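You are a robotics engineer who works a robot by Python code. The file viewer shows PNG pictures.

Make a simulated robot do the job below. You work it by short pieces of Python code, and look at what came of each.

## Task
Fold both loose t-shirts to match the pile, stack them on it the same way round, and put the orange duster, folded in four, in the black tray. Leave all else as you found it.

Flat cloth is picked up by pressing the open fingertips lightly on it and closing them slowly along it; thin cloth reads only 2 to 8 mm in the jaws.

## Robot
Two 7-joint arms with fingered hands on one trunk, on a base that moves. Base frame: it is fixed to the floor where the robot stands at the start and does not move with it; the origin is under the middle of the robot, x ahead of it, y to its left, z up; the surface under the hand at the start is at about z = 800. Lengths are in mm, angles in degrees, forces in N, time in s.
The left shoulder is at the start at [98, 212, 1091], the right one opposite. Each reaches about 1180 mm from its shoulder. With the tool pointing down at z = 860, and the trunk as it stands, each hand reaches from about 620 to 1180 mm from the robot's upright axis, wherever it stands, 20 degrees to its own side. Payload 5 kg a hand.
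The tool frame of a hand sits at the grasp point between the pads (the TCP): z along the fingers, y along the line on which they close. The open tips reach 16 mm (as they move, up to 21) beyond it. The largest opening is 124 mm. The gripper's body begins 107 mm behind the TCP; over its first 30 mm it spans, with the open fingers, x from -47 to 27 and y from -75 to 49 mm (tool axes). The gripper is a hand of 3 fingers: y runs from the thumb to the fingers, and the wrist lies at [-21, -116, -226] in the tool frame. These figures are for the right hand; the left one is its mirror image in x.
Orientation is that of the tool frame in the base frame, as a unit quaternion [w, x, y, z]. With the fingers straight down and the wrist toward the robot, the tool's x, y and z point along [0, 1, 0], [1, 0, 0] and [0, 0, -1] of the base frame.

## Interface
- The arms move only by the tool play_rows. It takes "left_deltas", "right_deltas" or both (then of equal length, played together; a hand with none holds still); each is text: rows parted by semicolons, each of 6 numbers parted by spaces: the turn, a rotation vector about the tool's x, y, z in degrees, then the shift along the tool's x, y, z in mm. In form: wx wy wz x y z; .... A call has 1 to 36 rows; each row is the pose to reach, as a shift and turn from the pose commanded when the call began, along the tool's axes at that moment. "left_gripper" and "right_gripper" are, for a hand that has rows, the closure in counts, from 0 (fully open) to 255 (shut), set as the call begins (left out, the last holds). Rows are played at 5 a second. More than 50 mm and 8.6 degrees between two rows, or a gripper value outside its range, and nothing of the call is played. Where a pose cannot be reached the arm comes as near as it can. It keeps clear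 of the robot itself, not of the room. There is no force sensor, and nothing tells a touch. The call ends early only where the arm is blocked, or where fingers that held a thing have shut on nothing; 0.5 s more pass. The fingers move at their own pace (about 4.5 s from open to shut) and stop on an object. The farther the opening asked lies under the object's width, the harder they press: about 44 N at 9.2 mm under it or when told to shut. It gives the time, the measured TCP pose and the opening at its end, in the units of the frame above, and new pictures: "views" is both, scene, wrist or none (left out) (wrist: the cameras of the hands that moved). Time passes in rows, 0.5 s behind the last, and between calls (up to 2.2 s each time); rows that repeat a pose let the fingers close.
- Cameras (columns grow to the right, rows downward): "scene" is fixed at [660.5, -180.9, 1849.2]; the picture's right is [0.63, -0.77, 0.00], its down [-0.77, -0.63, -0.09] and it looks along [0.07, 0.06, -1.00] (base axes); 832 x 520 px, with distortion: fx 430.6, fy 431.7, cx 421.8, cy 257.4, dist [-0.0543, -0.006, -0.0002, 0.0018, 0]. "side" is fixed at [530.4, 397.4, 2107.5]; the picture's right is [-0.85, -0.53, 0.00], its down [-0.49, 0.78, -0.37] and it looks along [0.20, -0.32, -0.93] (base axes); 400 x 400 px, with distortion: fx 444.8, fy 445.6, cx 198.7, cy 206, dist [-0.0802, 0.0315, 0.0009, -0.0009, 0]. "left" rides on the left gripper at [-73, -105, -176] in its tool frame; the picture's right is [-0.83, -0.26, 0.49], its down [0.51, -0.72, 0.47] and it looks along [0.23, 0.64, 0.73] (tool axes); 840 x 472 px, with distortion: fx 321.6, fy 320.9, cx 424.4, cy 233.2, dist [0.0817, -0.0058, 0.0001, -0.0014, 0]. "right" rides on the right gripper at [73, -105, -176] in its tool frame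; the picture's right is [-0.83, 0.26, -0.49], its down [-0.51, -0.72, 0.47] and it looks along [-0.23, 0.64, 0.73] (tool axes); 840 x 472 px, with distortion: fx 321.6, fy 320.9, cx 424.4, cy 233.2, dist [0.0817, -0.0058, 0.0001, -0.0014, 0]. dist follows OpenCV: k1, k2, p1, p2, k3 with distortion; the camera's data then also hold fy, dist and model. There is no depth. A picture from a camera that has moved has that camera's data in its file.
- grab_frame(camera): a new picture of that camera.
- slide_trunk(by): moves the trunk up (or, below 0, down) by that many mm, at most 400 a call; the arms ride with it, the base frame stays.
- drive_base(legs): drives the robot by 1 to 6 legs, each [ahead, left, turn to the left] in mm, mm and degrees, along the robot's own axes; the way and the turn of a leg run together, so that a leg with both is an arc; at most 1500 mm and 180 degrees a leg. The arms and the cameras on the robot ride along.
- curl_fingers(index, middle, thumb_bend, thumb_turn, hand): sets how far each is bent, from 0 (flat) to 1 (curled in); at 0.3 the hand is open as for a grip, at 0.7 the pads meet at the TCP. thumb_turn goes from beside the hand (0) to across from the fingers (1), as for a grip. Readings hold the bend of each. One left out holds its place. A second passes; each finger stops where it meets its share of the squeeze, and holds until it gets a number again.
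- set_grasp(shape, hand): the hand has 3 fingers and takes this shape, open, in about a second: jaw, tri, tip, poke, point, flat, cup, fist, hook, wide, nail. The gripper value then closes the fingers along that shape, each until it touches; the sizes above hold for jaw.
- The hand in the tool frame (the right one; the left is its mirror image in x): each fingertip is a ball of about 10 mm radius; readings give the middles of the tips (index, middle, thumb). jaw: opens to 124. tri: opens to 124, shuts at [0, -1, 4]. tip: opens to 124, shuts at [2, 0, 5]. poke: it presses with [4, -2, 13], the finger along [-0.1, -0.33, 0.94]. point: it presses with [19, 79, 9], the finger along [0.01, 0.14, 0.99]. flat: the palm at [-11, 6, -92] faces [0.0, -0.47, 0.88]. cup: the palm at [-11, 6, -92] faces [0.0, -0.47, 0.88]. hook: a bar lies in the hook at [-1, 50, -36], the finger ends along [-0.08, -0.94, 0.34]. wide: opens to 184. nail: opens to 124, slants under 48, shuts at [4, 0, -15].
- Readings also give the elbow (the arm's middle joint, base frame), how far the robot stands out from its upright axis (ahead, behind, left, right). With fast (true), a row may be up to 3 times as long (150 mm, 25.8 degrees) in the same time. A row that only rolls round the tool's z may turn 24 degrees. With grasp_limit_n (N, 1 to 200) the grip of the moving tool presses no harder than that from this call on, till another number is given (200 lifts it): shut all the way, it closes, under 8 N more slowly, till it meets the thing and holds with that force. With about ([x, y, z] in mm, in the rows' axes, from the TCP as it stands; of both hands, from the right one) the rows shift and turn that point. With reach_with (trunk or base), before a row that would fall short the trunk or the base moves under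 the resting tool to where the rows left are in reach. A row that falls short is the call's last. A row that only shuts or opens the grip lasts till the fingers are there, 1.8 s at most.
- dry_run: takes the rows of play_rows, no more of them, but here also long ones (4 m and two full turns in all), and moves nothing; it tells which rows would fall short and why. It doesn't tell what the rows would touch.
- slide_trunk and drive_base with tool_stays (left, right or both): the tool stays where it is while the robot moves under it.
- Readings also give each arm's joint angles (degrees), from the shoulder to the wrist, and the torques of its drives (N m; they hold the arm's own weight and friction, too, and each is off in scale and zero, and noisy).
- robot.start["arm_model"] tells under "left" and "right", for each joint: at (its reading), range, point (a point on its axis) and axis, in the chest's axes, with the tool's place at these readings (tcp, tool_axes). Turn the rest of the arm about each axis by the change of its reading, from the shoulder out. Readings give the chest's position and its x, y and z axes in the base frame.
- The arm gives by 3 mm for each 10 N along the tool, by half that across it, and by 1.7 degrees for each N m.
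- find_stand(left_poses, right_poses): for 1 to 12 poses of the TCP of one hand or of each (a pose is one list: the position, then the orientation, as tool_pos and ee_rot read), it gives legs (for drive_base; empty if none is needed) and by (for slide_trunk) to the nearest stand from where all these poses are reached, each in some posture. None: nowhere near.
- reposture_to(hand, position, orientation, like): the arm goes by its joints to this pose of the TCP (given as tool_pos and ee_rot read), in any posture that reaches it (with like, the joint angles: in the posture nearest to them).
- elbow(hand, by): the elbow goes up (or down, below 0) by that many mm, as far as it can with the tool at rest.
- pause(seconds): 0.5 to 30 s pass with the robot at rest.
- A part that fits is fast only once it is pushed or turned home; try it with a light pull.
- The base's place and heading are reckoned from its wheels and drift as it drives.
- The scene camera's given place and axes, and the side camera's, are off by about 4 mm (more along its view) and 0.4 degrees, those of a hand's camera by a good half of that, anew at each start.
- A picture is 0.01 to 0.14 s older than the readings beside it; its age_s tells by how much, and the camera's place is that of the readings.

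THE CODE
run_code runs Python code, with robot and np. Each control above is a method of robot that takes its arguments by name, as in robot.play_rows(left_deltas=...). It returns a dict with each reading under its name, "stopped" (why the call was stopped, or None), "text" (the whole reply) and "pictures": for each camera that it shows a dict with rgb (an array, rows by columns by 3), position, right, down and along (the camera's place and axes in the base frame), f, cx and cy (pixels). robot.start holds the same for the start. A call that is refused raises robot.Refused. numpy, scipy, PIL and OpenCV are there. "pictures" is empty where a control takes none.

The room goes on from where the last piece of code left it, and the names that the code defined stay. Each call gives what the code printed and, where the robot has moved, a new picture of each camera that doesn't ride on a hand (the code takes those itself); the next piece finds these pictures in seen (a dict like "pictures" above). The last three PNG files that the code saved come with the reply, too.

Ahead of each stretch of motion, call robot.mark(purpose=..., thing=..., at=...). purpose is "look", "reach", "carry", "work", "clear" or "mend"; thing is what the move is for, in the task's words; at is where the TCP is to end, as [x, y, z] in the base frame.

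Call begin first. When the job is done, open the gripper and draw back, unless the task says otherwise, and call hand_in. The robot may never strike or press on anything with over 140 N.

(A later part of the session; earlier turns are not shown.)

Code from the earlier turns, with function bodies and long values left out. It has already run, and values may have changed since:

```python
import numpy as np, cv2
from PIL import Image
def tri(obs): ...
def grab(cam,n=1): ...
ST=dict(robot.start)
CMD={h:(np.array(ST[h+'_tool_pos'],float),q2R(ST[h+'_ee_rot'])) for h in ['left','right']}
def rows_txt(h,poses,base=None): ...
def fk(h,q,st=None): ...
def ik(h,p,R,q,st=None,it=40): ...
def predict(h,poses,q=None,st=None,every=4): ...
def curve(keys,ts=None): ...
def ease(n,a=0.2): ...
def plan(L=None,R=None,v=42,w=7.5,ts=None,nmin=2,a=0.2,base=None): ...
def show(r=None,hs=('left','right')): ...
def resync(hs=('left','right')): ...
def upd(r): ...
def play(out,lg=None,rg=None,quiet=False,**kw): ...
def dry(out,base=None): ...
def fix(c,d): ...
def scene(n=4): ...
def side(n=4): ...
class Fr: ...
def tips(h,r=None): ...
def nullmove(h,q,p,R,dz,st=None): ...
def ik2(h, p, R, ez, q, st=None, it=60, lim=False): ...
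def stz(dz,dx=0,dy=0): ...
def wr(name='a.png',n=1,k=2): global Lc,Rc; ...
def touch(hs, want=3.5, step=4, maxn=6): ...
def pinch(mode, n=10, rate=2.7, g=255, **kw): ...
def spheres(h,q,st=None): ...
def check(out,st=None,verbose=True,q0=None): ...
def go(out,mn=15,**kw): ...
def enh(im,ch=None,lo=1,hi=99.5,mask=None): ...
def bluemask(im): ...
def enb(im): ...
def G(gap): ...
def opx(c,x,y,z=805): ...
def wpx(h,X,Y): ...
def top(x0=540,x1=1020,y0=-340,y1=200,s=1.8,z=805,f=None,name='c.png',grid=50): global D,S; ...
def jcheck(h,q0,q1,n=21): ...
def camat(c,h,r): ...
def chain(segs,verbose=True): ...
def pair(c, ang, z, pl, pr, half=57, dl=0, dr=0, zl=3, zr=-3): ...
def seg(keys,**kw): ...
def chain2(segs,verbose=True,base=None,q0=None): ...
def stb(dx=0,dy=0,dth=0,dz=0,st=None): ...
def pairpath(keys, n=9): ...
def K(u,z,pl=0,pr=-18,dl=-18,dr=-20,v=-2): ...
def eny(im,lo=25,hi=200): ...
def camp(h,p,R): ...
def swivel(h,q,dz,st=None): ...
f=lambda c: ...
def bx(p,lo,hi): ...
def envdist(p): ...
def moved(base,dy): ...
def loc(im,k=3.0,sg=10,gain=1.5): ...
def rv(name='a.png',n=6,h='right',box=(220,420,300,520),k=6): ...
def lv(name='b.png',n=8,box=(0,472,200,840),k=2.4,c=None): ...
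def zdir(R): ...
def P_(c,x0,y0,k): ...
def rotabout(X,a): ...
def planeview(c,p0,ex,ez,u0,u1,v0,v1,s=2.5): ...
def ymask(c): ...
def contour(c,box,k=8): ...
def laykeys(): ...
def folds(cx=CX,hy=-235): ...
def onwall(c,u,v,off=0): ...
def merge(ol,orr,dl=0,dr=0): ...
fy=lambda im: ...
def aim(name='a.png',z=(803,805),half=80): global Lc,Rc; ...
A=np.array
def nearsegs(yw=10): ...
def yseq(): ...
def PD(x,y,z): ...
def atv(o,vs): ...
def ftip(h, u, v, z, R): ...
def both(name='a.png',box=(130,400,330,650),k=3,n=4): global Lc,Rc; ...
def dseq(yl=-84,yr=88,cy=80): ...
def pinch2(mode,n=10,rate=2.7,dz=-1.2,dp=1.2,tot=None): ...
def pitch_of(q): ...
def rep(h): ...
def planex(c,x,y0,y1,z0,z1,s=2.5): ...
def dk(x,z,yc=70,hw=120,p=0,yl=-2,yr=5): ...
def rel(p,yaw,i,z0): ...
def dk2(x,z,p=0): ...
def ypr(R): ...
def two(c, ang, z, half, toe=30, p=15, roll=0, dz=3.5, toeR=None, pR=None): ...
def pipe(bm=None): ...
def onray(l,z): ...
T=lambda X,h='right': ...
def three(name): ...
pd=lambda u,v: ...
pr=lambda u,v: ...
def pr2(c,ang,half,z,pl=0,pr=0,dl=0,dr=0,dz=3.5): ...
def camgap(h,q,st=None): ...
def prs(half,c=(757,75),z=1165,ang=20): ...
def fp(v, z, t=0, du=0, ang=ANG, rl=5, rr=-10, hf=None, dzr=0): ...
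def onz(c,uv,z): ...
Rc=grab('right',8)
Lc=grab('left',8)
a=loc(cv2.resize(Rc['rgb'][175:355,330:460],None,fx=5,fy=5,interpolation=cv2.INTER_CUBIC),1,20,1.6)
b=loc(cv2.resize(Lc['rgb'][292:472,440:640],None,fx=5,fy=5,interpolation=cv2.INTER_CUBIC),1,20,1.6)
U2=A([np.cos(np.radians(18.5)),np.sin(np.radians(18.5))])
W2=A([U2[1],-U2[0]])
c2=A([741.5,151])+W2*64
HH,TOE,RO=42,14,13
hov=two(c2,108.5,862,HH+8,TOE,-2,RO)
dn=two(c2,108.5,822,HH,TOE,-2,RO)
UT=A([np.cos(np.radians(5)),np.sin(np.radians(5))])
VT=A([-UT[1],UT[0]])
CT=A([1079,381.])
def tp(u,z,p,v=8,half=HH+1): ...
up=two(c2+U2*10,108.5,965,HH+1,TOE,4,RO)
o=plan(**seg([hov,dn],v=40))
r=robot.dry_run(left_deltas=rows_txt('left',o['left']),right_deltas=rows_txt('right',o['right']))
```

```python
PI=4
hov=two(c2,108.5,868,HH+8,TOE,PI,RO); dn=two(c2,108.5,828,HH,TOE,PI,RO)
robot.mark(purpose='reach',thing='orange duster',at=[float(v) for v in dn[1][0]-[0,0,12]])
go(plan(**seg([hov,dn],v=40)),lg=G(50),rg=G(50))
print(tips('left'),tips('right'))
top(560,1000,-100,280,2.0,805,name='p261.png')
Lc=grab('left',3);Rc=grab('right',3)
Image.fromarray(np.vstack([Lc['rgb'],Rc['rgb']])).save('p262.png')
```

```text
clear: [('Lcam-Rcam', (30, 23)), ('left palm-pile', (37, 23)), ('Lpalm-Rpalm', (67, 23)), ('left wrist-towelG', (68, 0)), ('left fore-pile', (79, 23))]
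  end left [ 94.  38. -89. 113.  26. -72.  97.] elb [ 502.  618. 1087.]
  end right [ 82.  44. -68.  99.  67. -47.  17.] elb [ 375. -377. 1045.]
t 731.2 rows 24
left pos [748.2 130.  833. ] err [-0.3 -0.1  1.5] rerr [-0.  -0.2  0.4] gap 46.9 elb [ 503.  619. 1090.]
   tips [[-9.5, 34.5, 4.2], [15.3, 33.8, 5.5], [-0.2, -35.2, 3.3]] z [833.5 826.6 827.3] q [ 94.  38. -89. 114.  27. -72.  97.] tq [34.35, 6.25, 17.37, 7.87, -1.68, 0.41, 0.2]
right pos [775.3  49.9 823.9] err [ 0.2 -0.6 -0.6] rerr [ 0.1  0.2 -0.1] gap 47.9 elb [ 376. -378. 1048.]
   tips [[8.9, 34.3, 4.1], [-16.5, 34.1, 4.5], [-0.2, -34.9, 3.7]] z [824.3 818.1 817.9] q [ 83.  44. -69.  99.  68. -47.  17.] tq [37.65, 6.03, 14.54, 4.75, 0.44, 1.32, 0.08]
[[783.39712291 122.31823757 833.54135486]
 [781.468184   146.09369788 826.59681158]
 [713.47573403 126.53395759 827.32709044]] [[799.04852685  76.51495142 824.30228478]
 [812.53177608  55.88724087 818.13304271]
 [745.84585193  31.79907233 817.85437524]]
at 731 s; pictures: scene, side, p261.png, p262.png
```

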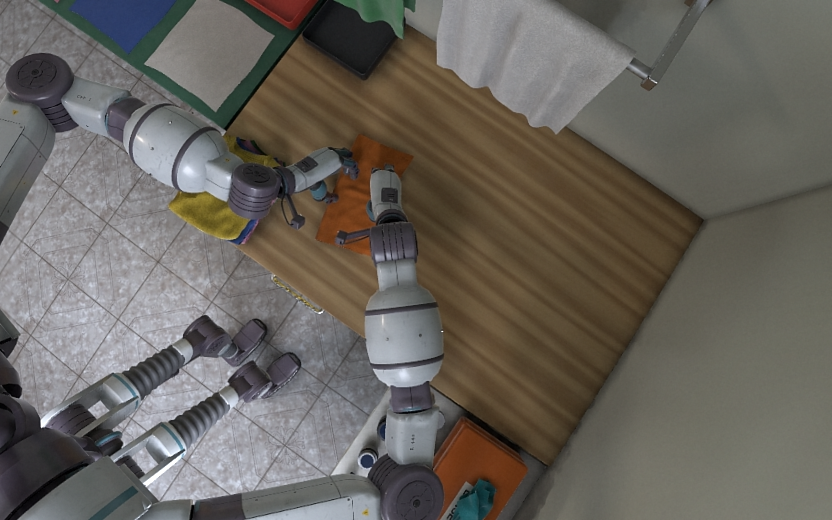

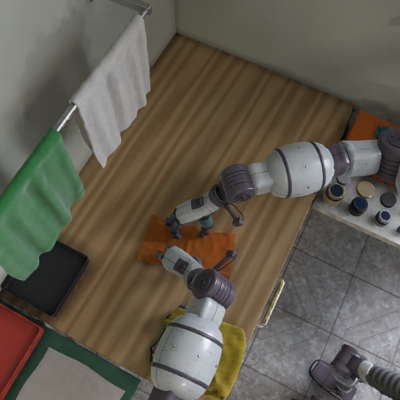

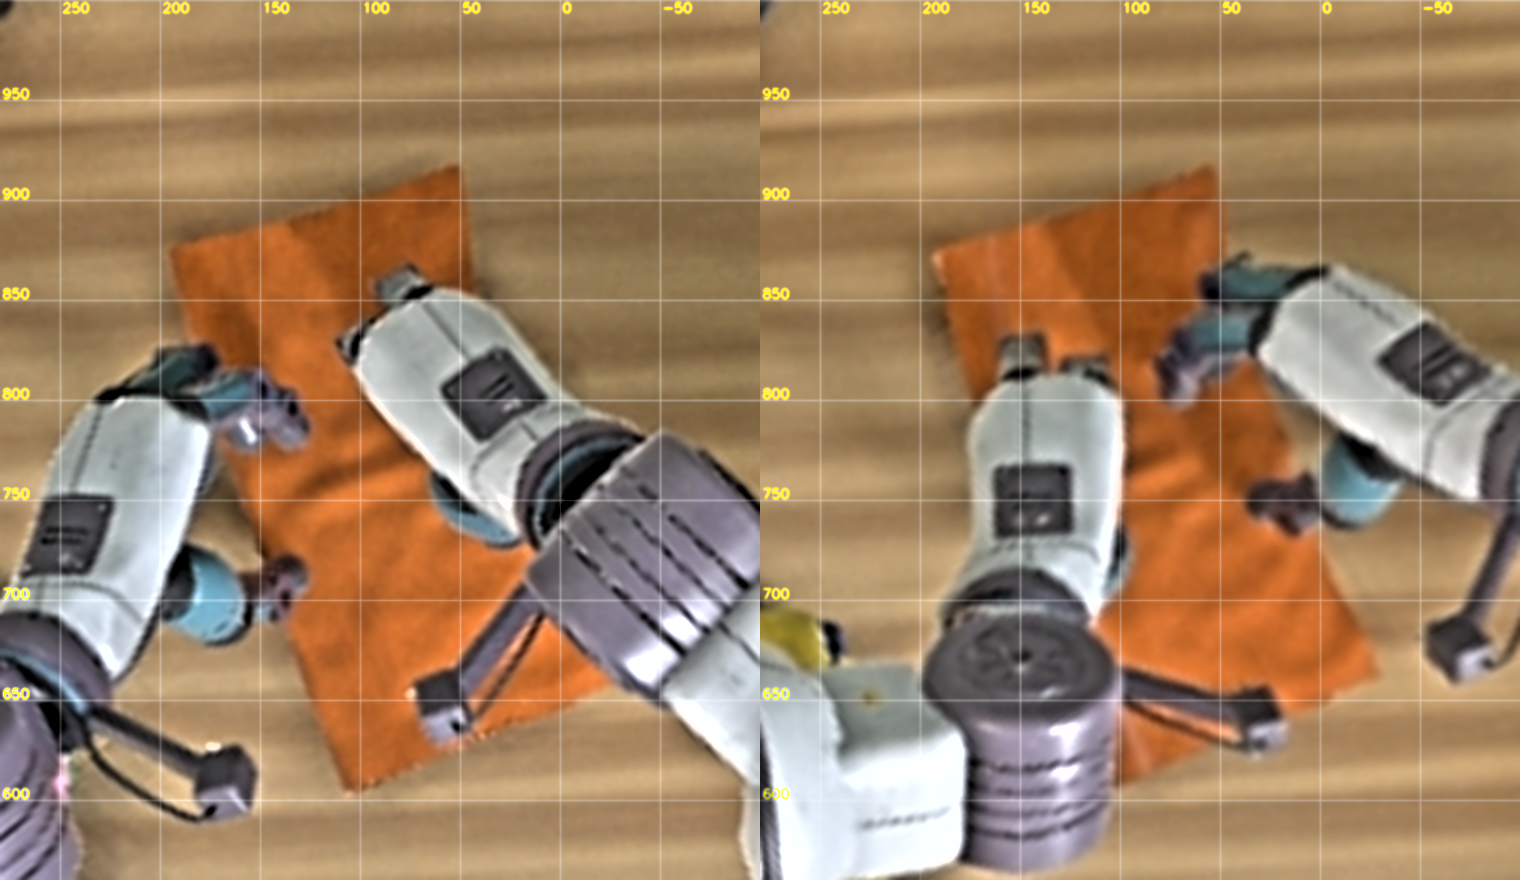

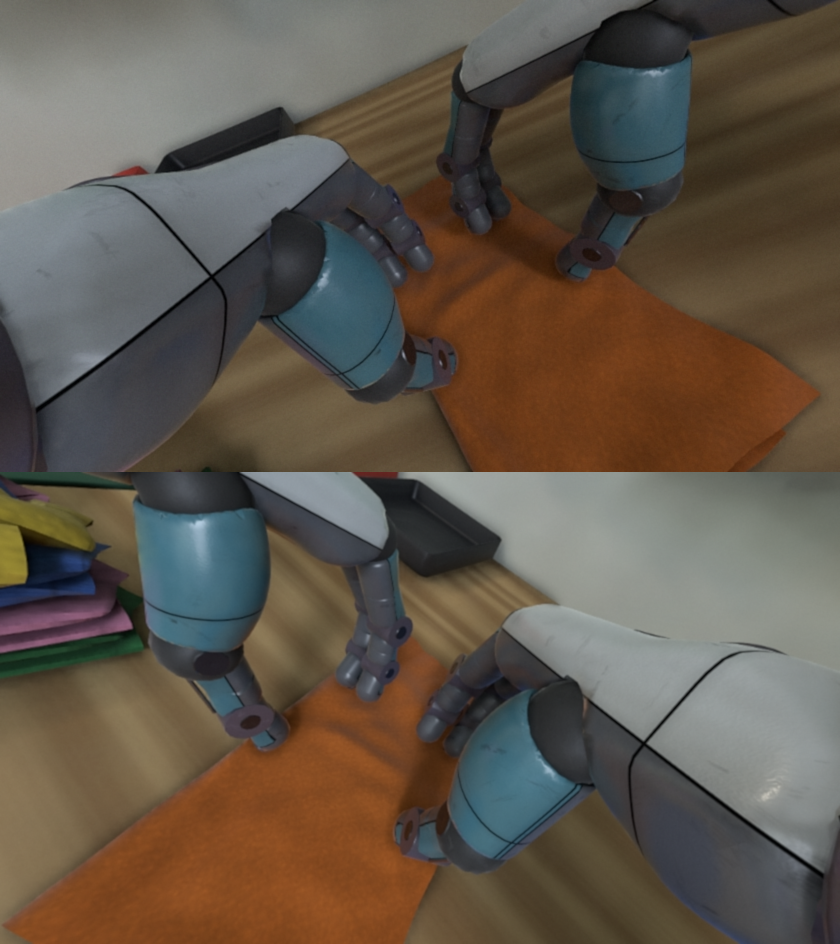

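```python
dn=two(c2-W2*1.5,108.5,816,HH-1.5,TOE,PI,RO)
go(plan(**seg([dn],v=6)),quiet=True)
touch(['left','right'],want=4)
show()
both('p263.png',box=(130,420,330,680),k=2.5)
```

```text
clear: [('Lcam-Rcam', (27, 2)), ('left palm-pile', (31, 2)), ('Lpalm-Rpalm', (64, 2)), ('left fore-pile', (70, 2)), ('left wrist-pile', (73, 2))]
  end left [ 93.  38. -90. 113.  26. -72.  97.] elb [ 502.  616. 1083.]
  end right [ 82.  44. -70.  99.  66. -46.  18.] elb [ 376. -376. 1043.]
{'left': (819.1, np.float64(2.2)), 'right': (813.8, np.float64(4.1))}
{'left': (818.9, np.float64(3.8))}
left pos [747.6 130.3 818.9] err [-0.9  0.2  3.8] rerr [ 0.1 -0.3  0.3] gap 49.0 elb [ 500.  617. 1081.]
   tips [[-9.5, 34.5, 4.2], [15.3, 33.8, 5.5], [-0.3, -35.5, 3.1]] z [819.4 812.4 813.5] q [ 93.  38. -89. 113.  26. -71.  97.] tq [31.9, 7.02, 14.92, 7.4, -1.02, 0.19, 0.02]
right pos [775.   52.2 813.6] err [ 0.8 -1.1  3.9] rerr [ 0.3  0.2 -0.1] gap 49.3 elb [ 377. -375. 1043.]
   tips [[8.9, 34.3, 4.1], [-16.5, 34.1, 4.5], [0.3, -35.0, 4.1]] z [813.8 807.7 807.4] q [ 82.  44. -69.  98.  67. -46.  17.] tq [31.69, 5.99, 10.52, 2.73, 0.24, 0.39, -0.13]
at 734 s; pictures: scene, side, p263.png
```

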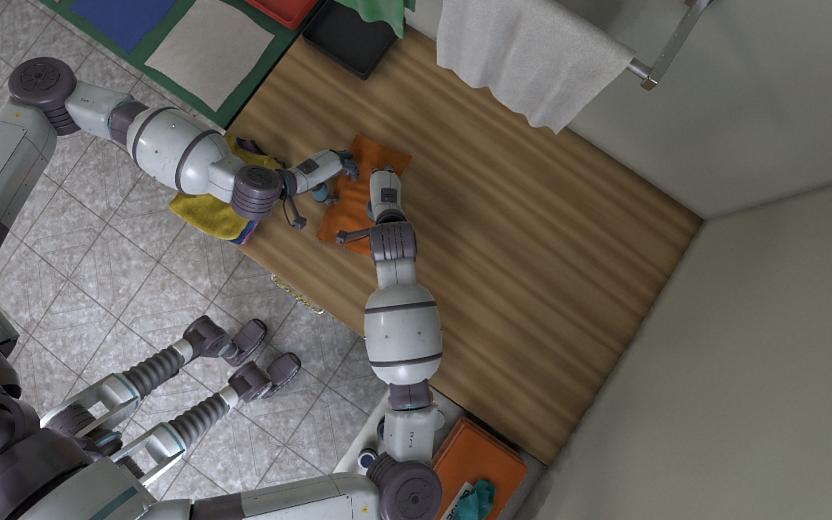

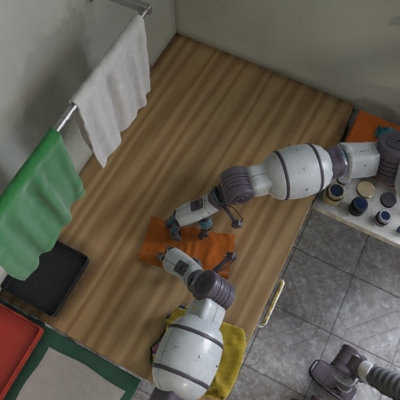

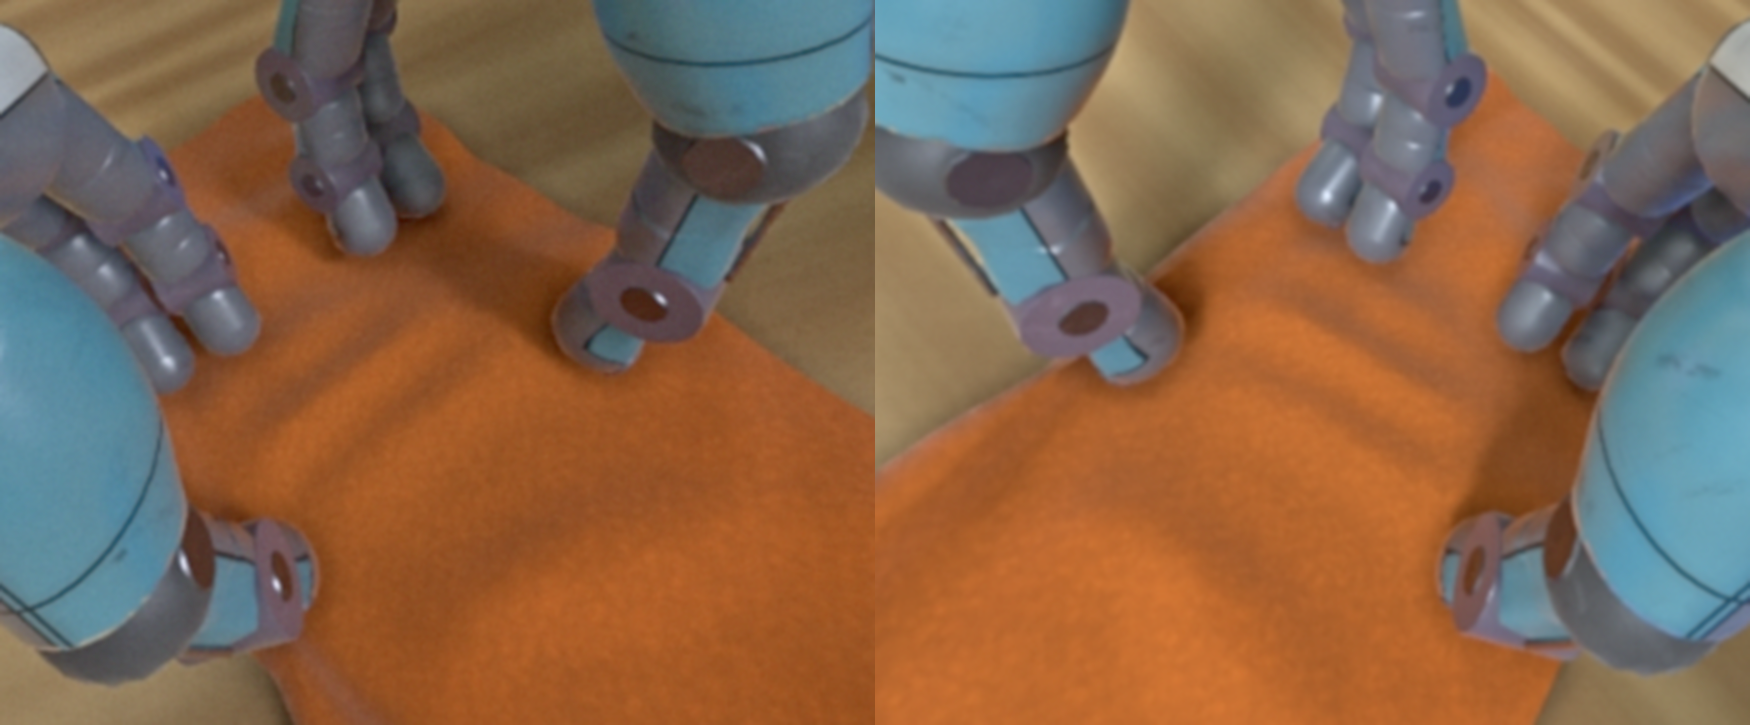

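```python
robot.mark(purpose='work',thing='orange duster',at=[float(v) for v in CMD['right'][0]])
pinch2({'left':0,'right':0},n=13,dz=-1,dp=2.5)
both('p264.png',box=(130,420,330,680),k=2.5)
top(560,1000,-100,280,2.0,805,name='p265.png')
```

```text
t 736.8 rows 13
left pos [748.6 130.4 818.4] err [0.1 0.3 4.3] rerr [-0.1 -0.3 -0.1] gap 0.0 elb [ 498.  616. 1075.]
   tips [[-8.6, 5.2, 6.1], [12.8, 2.3, 2.8], [-1.0, -9.6, 4.2]] z [815.1 813.  813.5] q [ 92.  38. -89. 113.  22. -72.  99.] tq [29.67, 7.83, 13.5, 8.0, -0.53, -0.57, -0.15]
right pos [774.5  54.1 812.6] err [0.3 0.8 3.9] rerr [-0.1 -0.2 -0.6] gap 0.0 elb [ 369. -379. 1038.]
   tips [[10.1, 5.1, 6.6], [-18.3, 5.0, 3.1], [0.6, -12.4, 3.5]] z [809.  806.1 807.9] q [ 81.  45. -69. 100.  65. -44.  18.] tq [32.29, 10.0, 11.19, 0.4, -0.49, -0.45, -0.29]
at 738 s; pictures: scene, side, p264.png, p265.png
```

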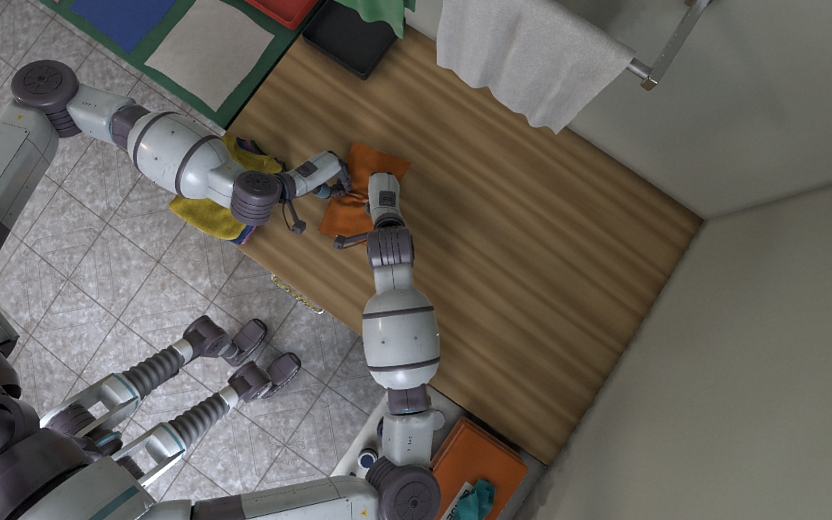

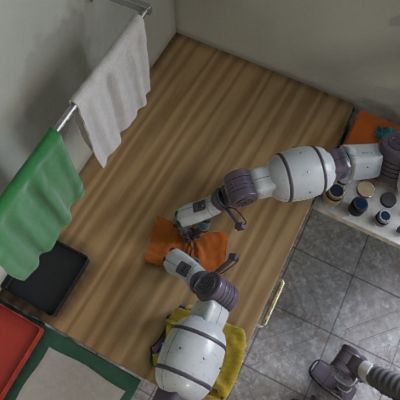

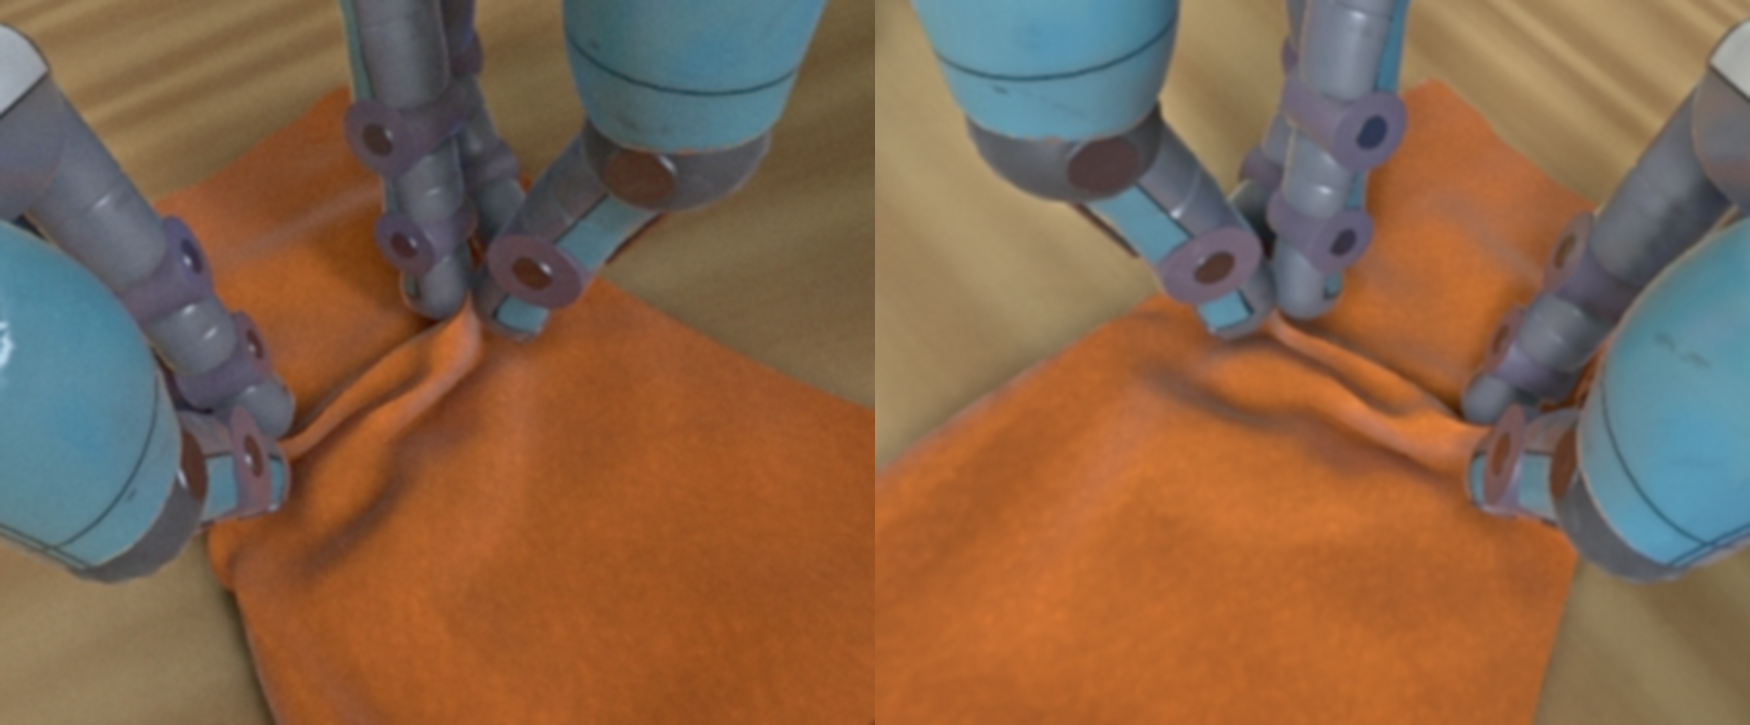

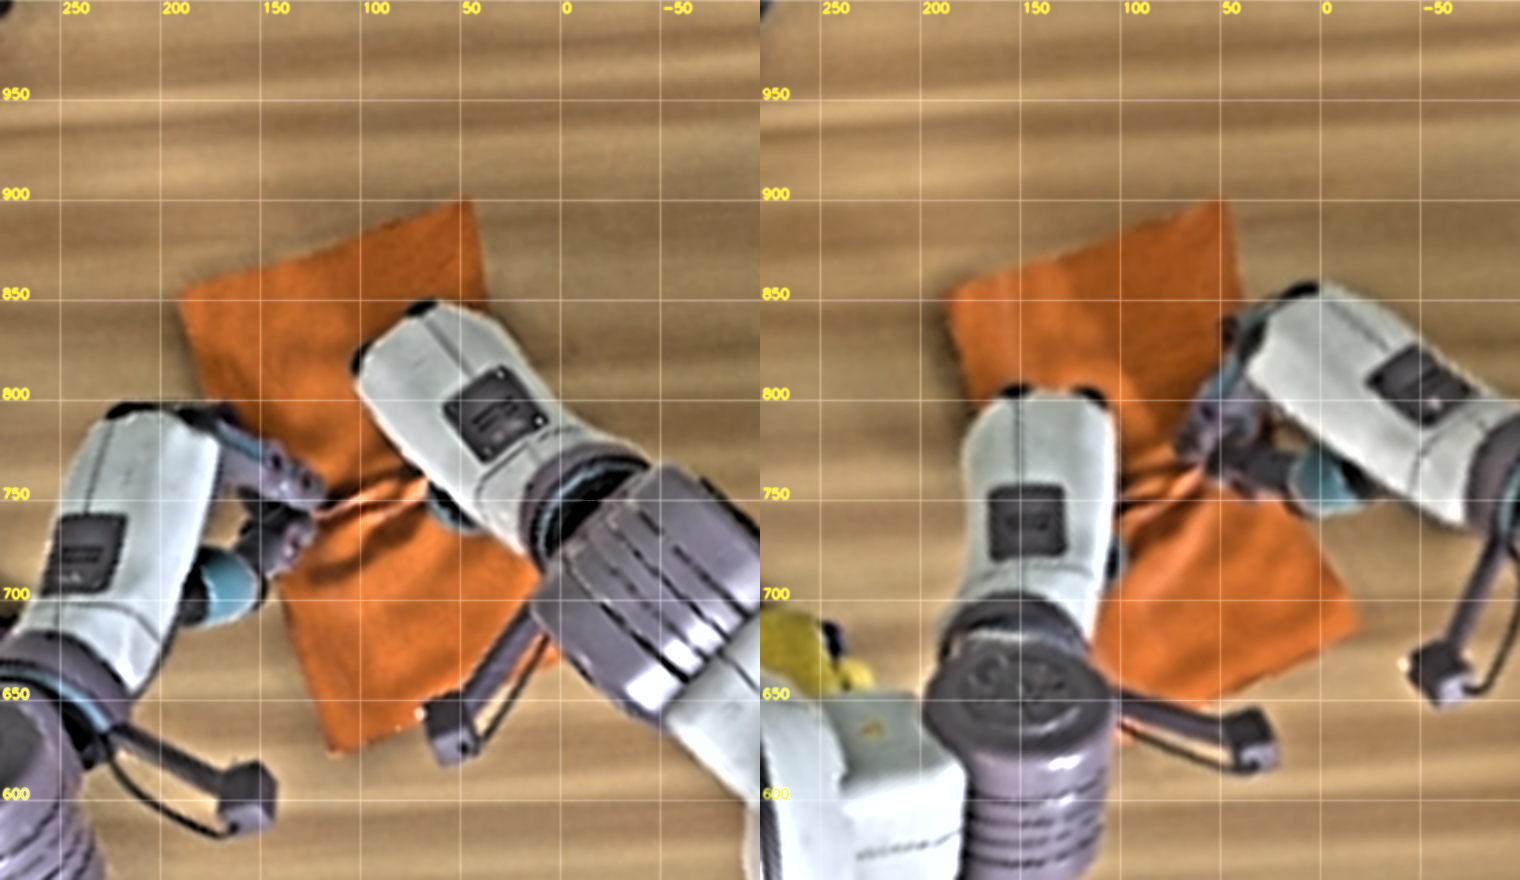

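```python
up1=two(c2-W2*1.5,108.5,862,HH+1,TOE,7,RO)
robot.mark(purpose='work',thing='orange duster',at=[float(v) for v in up1[1][0]+[0,0,100]])
go(plan(**seg([up1],v=10)))
Lc=grab('left',4);Rc=grab('right',4)
Image.fromarray(np.hstack([loc(cv2.resize(im,None,fx=1.9,fy=1.9,interpolation=cv2.INTER_CUBIC),1,20,1.3) for im in (Lc['rgb'][100:472,340:840],Rc['rgb'][100:472,0:500])])).save('p266.png')
top(560,1000,-100,280,2.0,805,name='p267.png')
```

```text
clear: [('left palm-pile', (29, 0)), ('Lcam-Rcam', (29, 0)), ('left fore-pile', (62, 0)), ('Lpalm-Rpalm', (66, 0)), ('left wrist-pile', (67, 0))]
  end left [ 95.  39. -88. 116.  25. -75.  97.] elb [ 502.  623. 1098.]
  end right [ 83.  46. -67. 102.  67. -46.  18.] elb [ 370. -387. 1057.]
t 739.6 rows 7
left pos [748.6 132.  867.5] err [ 0.9 -0.5  2. ] rerr [-0.  -0.3 -0.3] gap 0.0 elb [ 504.  624. 1101.]
   tips [[-9.1, 4.2, 5.2], [12.8, 2.3, 2.8], [-0.5, -9.9, 3.7]] z [865.1 862.1 862.8] q [ 96.  39. -88. 117.  26. -75.  98.] tq [34.61, 8.4, 16.57, 7.92, -1.39, -0.5, -0.01]
right pos [774.6  51.7 858.1] err [-0.4  0.7 -0.4] rerr [0.  0.1 0. ] gap 0.0 elb [ 370. -387. 1054.]
   tips [[8.9, 5.5, 5.7], [-18.0, 2.0, 2.7], [1.9, -11.1, 3.6]] z [855.3 851.7 853.7] q [ 83.  46. -67. 102.  67. -47.  18.] tq [38.08, 10.03, 16.14, 1.92, -0.56, 0.83, -0.08]
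at 740 s; pictures: scene, side, p266.png, p267.png
```

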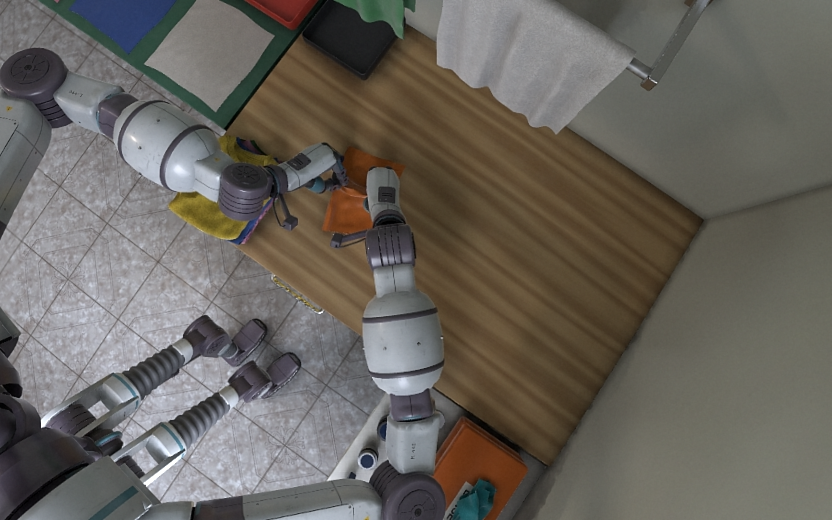

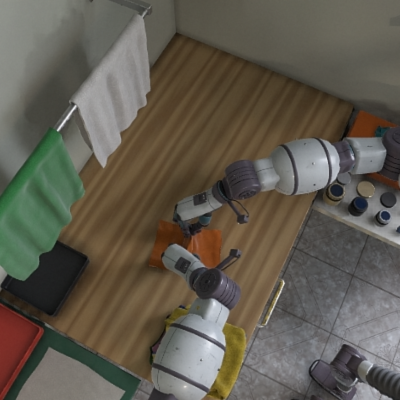

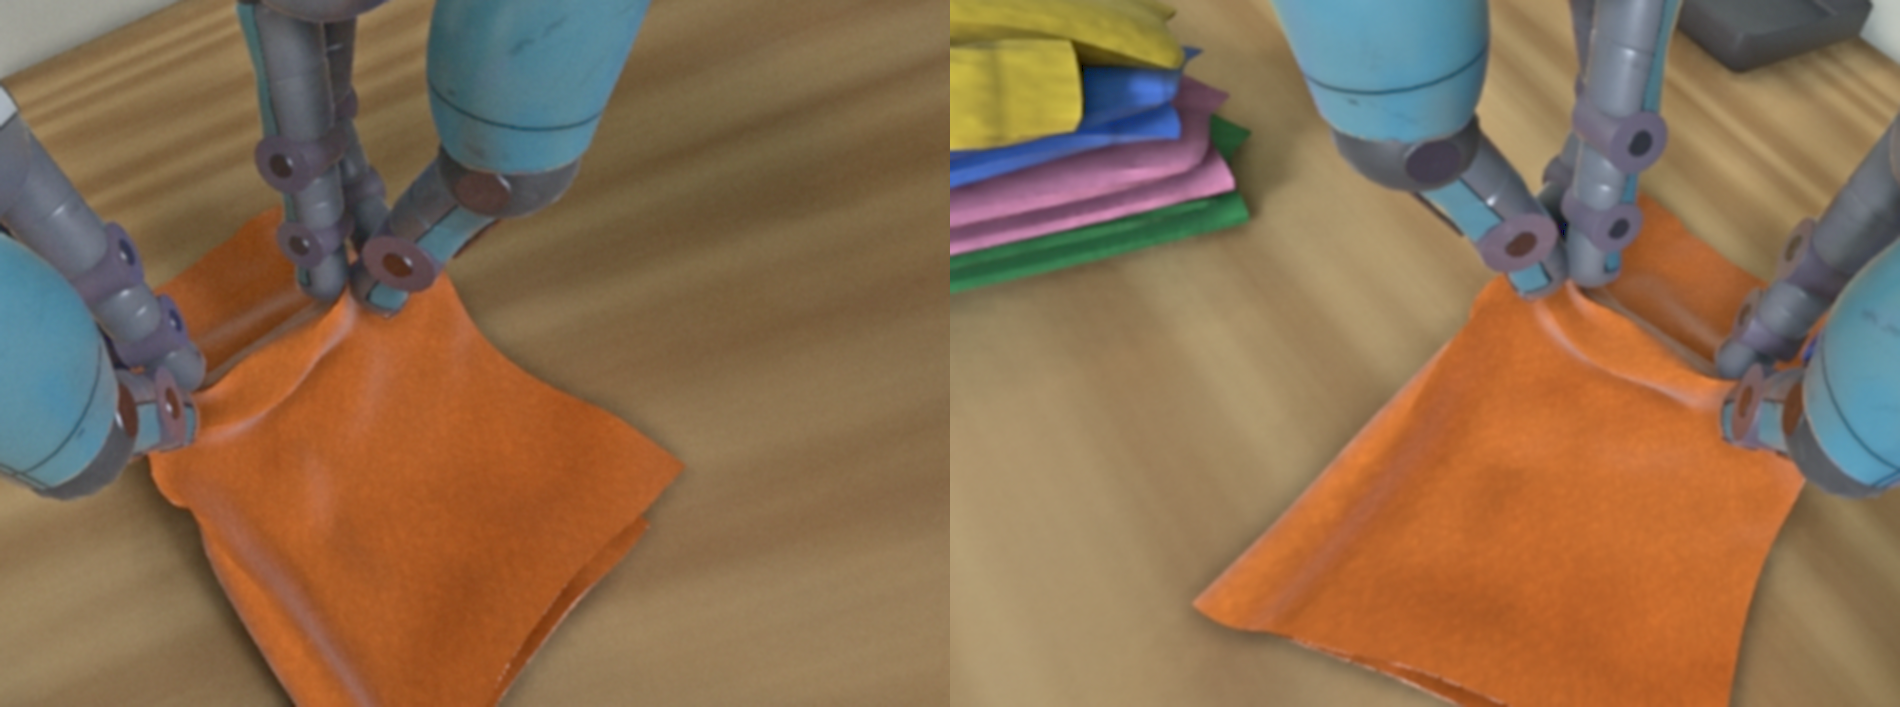

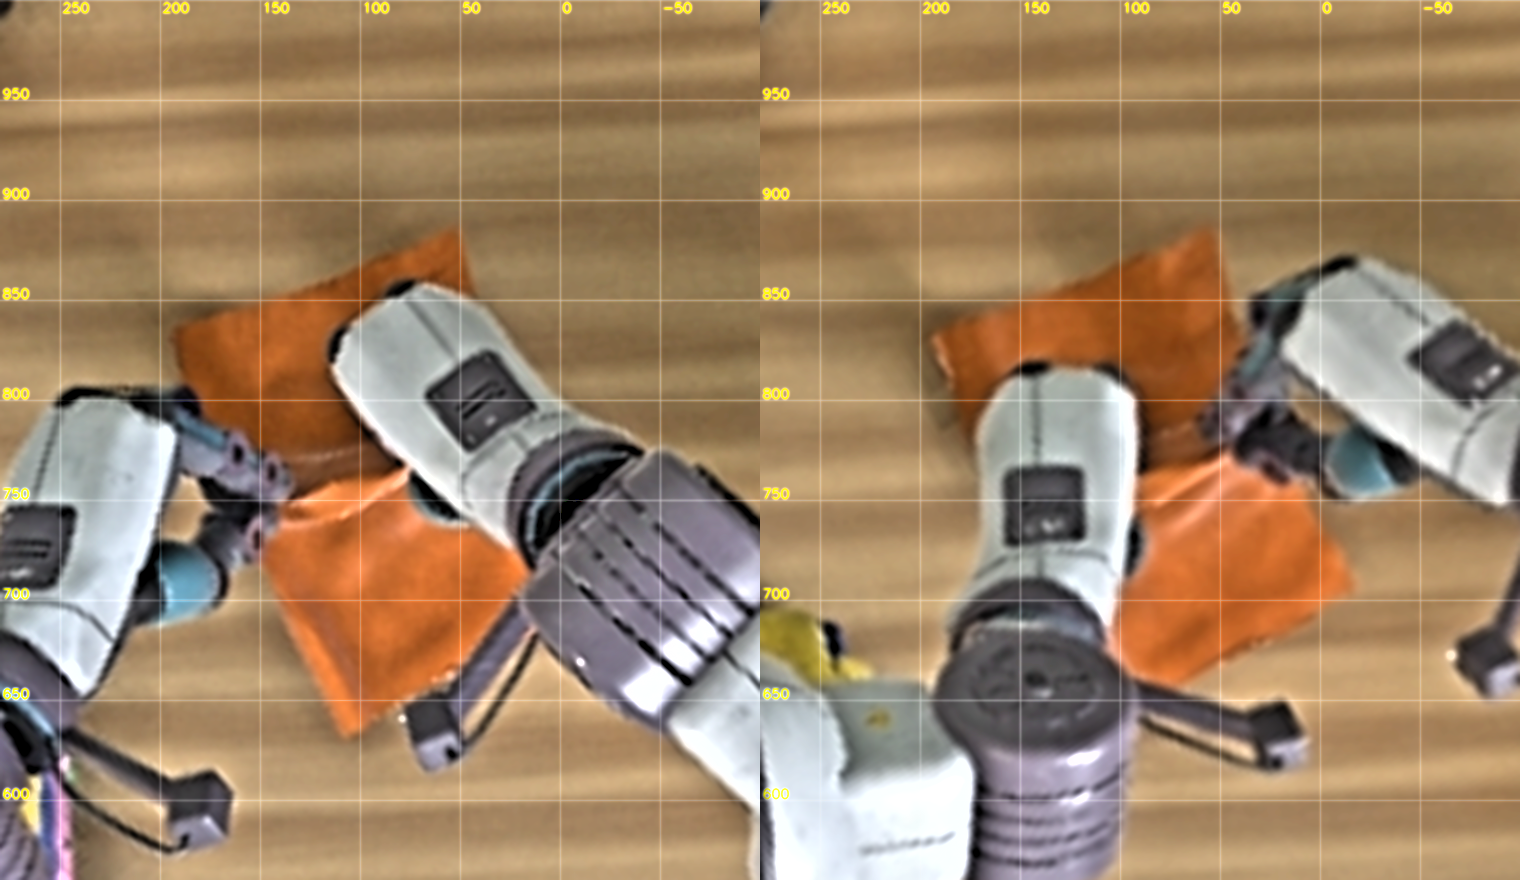

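```python
up2=two(c2-W2*1.5,108.5,975,HH+4,TOE,9,RO)
go(plan(**seg([up2],v=16)))
Lc=grab('left',4);Rc=grab('right',4)
Image.fromarray(np.hstack([loc(cv2.resize(im,None,fx=2.4,fy=2.4,interpolation=cv2.INTER_CUBIC),1,20,1.3) for im in (Lc['rgb'][160:472,340:700],Rc['rgb'][160:472,140:500])])).save('p268.png')
top(560,1000,-100,280,2.0,900,name='p269.png')
```

```text
clear: [('Lcam-Rcam', (37, 0)), ('left palm-pile', (61, 0)), ('Lpalm-Rpalm', (72, 0)), ('right elbow-teal', (86, 0)), ('left jlim4', (90, 8))]
  end left [103.  40. -84. 122.  34. -81.  95.] elb [ 515.  631. 1155.]
  end right [ 90.  48. -63. 107.  71. -53.  21.] elb [ 379. -400. 1097.]
t 741.8 rows 9
left pos [746.7 134.  979.8] err [-0.  -1.4  1.3] rerr [ 0.3 -0.5 -0. ] gap 0.0 elb [ 515.  630. 1154.]
   tips [[-9.1, 4.2, 5.2], [12.8, 2.3, 2.8], [-0.5, -9.9, 3.7]] z [977.5 974.5 974.9] q [103.  40. -83. 121.  34. -81.  95.] tq [34.56, 9.8, 16.73, 4.43, -1.3, -1.51, -0.3]
right pos [774.6  50.4 969.9] err [-1.3  2.3 -1.6] rerr [ 0.3  0.4 -0. ] gap 0.0 elb [ 380. -400. 1098.]
   tips [[8.9, 5.5, 5.7], [-18.0, 2.0, 2.7], [1.9, -11.1, 3.6]] z [967.3 963.5 965.2] q [ 90.  48. -64. 107.  72. -52.  21.] tq [39.09, 11.47, 16.18, -1.74, -1.25, 0.34, -0.4]
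at 743 s; pictures: scene, side, p268.png, p269.png
```

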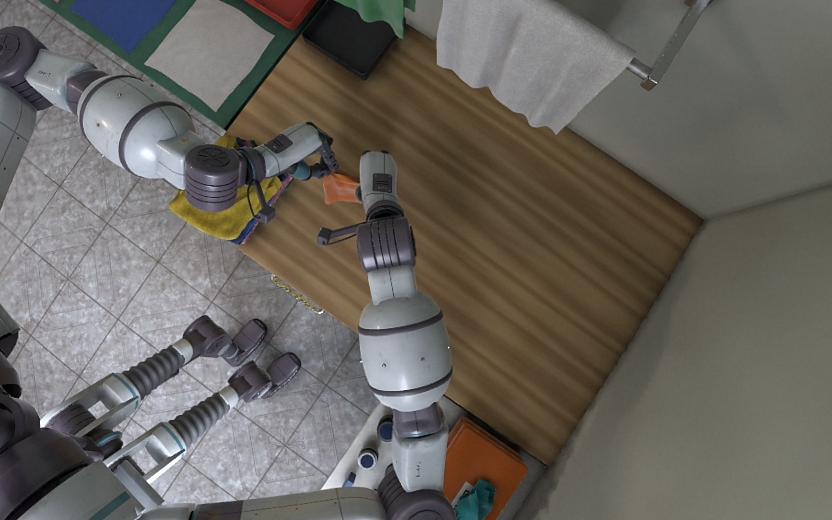

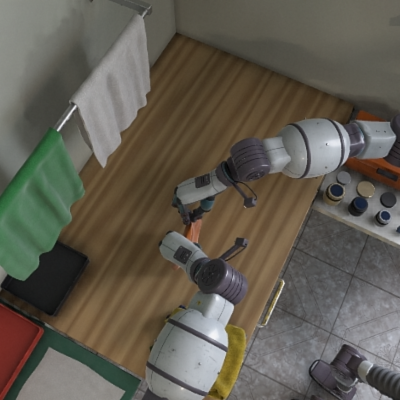

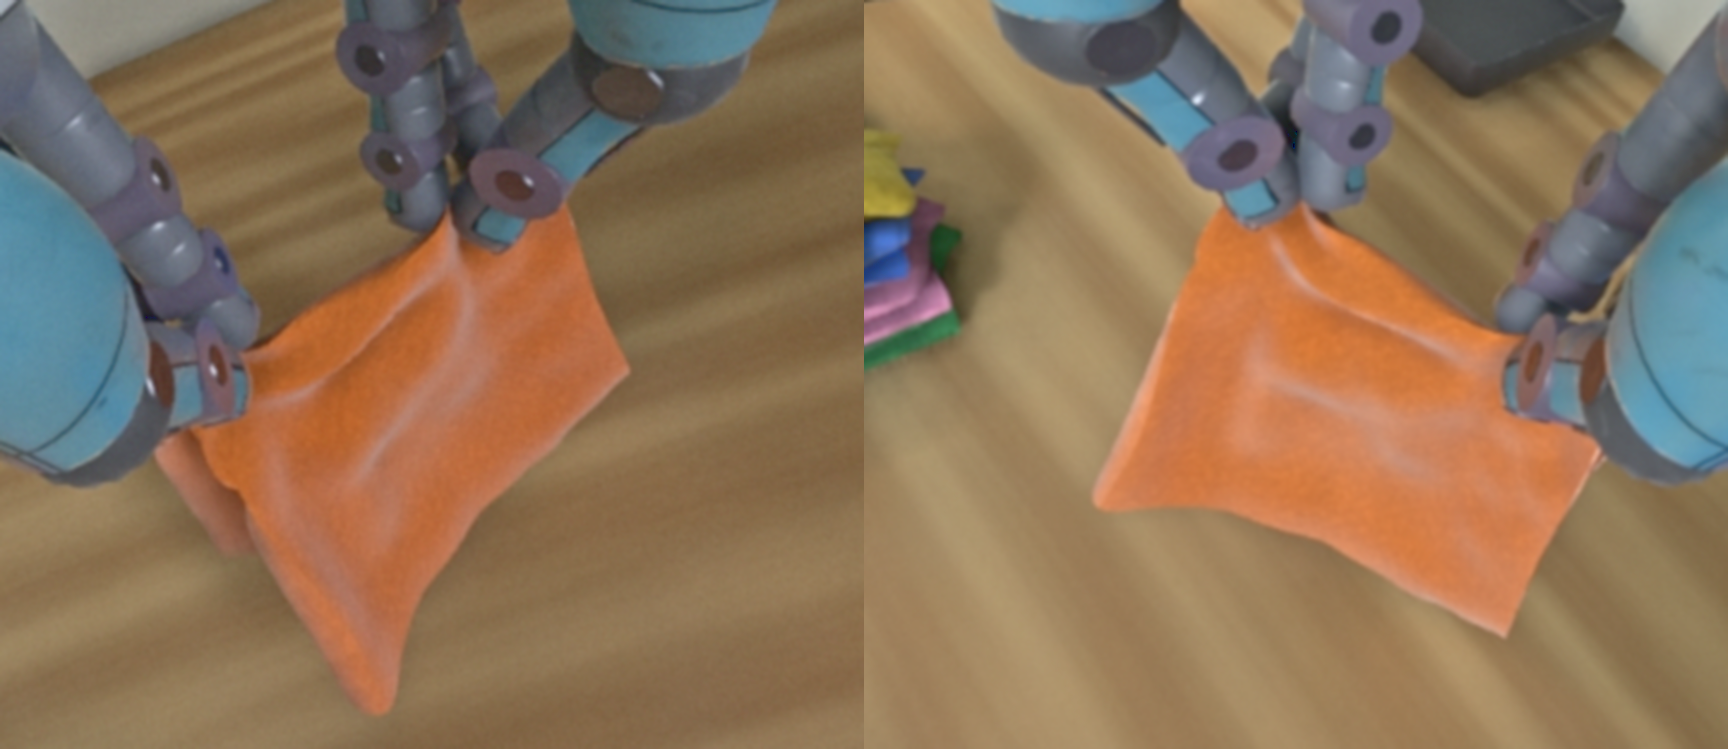

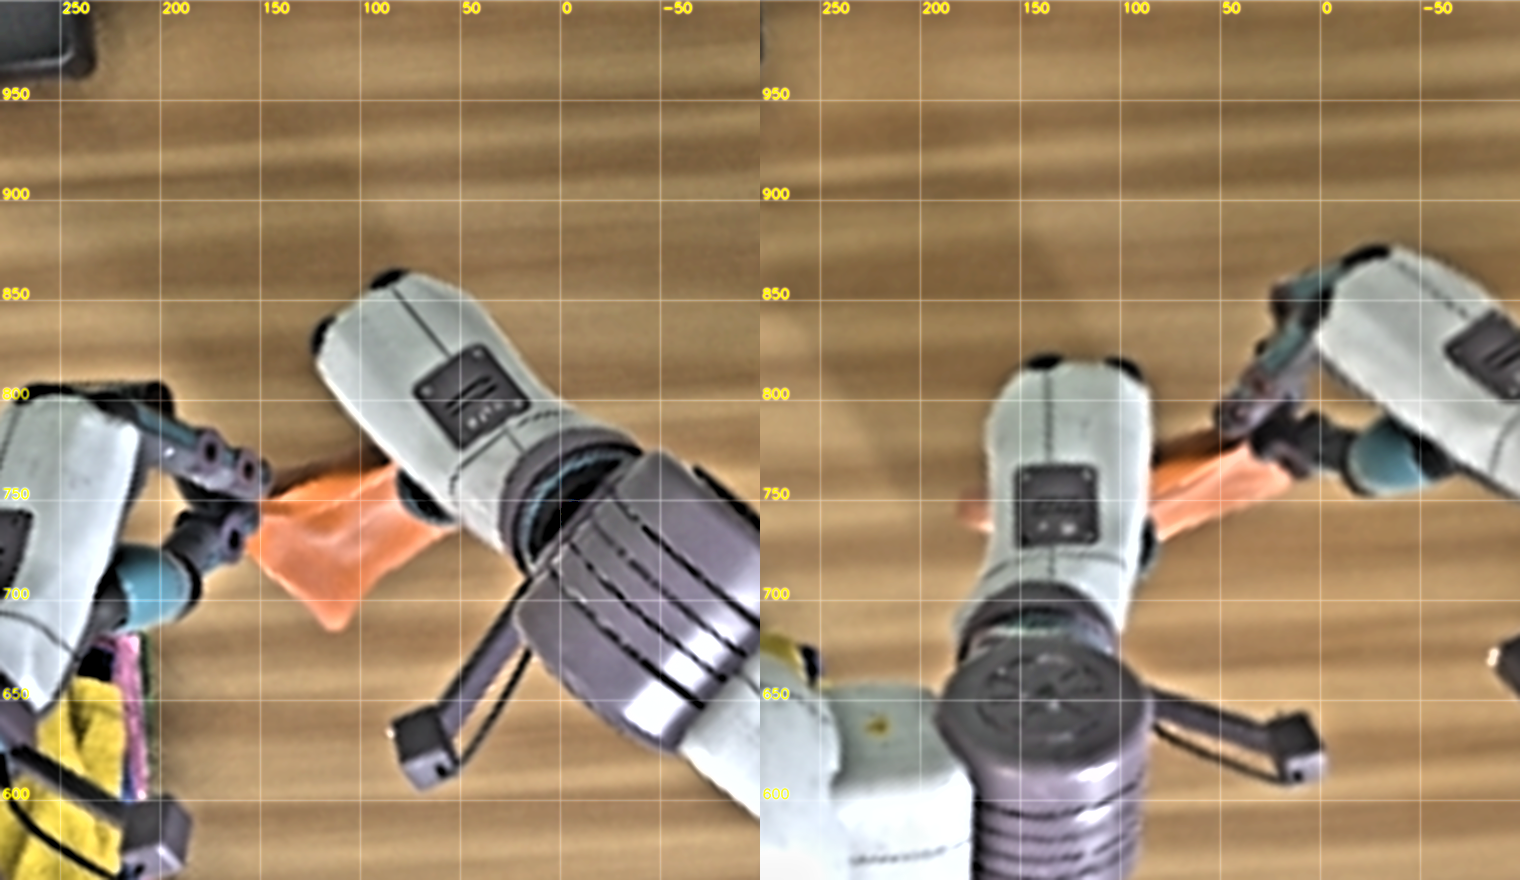

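```python
try:
    print(tri([(Lc,498.3,456.7),(Rc,237.5,369.6)])); print(tri([(Lc,602.1,314.6),(Rc,407.5,425)]))
except Exception as e: print('err',e)
H3=HH+3.5
def tp(u,z,p,v=8,half=H3): return two(CT+UT*u+VT*v,95,z,half,TOE,p,RO)
for bm in [(50,170,0,0)]:
    outs=chain2([bm,seg([tp(-215,965,14),tp(-150,925,22)],v=30),seg([tp(-90,895,28),tp(-30,868,30),tp(15,845,28),tp(42,830,26)],v=15)],verbose=True)
    print(chain2.ms)
print({k:ST[k] for k in ST if 'base' in k or 'out' in k})
```

```text
(array([688.61984288, 128.03698498, 837.03905578]), [np.float64(0.08923934343924796), np.float64(0.08923934343904975)])
(array([761.34434285,   5.6518748 , 862.61178715]), [np.float64(0.17784619898629367), np.float64(0.1778461989862282)])
clear: [('Lcam-Rcam', (45, 0)), ('Lpalm-Rpalm', (79, 0)), ('left jlim6', (87, 0)), ('Lpalm-Rcam', (108, 0)), ('Lcam-Rpalm', (110, 0))]
  end left [103.  19. -85. 115.  31. -93. 103.] elb [ 627.  635. 1138.]
  end right [ 84.  66. -59. 109.  90. -48.   1.] elb [ 307. -314. 1139.]
clear: [('Lcam-Rcam', (44, 4)), ('right palm-towelG', (70, 20)), ('left jlim4', (76, 7)), ('Lpalm-Rpalm', (79, 7)), ('left palm-towelG', (86, 20))]
  end left [ 97.  52. -84. 107.  24. -43.  78.] elb [ 495.  880. 1137.]
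  end right [ 85.  32. -66.  97.  36. -43.  46.] elb [ 487. -129. 1030.]
clear: [('left palm-ltable', (30, 16)), ('right wrist-towelG', (38, 16)), ('right palm-towelG', (44, 6)), ('left palm-towelG', (53, 8)), ('Lcam-Rcam', (62, 0))]
  end left [ 98.  35. -91.  67.  24. -18.  75.] elb [ 573.  764. 1108.]
  end right [ 97.  13. -87.  48.  71. -12.  20.] elb [ 580.   19. 1085.]
[45, 44, 30]
{'stands out': [810.0, 260.0, 570.0, 640.0], "left joints allow a turn about the tool's z of": [70.0, -80.0], "right joints allow a turn about the tool's z of": [150.0, -180.0]}
at 743 s; pictures: none, as the robot has not moved
```

```python
S=scene()
for uv in [(266,326),(299,360),(215,345),(250,380)]: print(onz(S,uv,40).round())
print(ST['text'][:1500])
Image.fromarray(np.hstack([cv2.resize(S['rgb'][230:470,60:400],None,fx=3,fy=3,interpolation=cv2.INTER_CUBIC),cv2.resize(side()['rgb'][220:400,200:400],None,fx=4,fy=4,interpolation=cv2.INTER_CUBIC)])).save('p270.png')
```

```text
[151. 243.  40.]
[134.  44.  40.]
[-49. 359.  40.]
[-62. 149.  40.]
clock: 741.8
left_tool_pos: [746.7, 134.0, 979.8]
left_ee_rot: [0.137, 0.679, 0.721, -0.024]
left_finger_gap: 0.0
left_shape: jaw
left_bend: [0.7, 0.72, 0.71, 1.0]
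left_fingertips: [[-9.1, 4.2, 5.2], [12.8, 2.3, 2.8], [-0.5, -9.9, 3.7]]
left_joint angles: [103.1, 40.2, -83.4, 121.4, 33.9, -80.8, 94.8]
left_joint torques: [34.56, 9.8, 16.73, 4.43, -1.3, -1.51, -0.3]
left_elbow: [515.1, 630.1, 1153.8]
right_tool_pos: [774.6, 50.4, 969.9]
right_ee_rot: [-0.066, 0.468, 0.873, 0.122]
right_finger_gap: 0.0
right_shape: jaw
right_bend: [0.68, 0.72, 0.7, 1.0]
right_fingertips: [[8.9, 5.5, 5.7], [-18.0, 2.0, 2.7], [1.9, -11.1, 3.6]]
right_joint angles: [89.6, 47.7, -63.9, 106.7, 71.9, -52.5, 21.0]
right_joint torques: [39.09, 11.47, 16.18, -1.74, -1.25, 0.34, -0.4]
right_elbow: [380.2, -400.0, 1098.0]
left joints allow a turn about the tool's z of: [70.0, -80.0]
right joints allow a turn about the tool's z of: [150.0, -180.0]
trunk travel left (down, up): [-436.0, 127.0]
robot x, y, heading: [30.4, 169.6, -4.1]
stands out: [810.0, 260.0, 570.0, 640.0]
chest position: [85.6, 165.7, 1251.9]
chest axes: [[0.8897, -0.0615, -0.4524], [0.0689, 0.9976, -0.0001], [0.4513, -0.0311, 0.8918]]
at 743 s; pictures: p270.png
```

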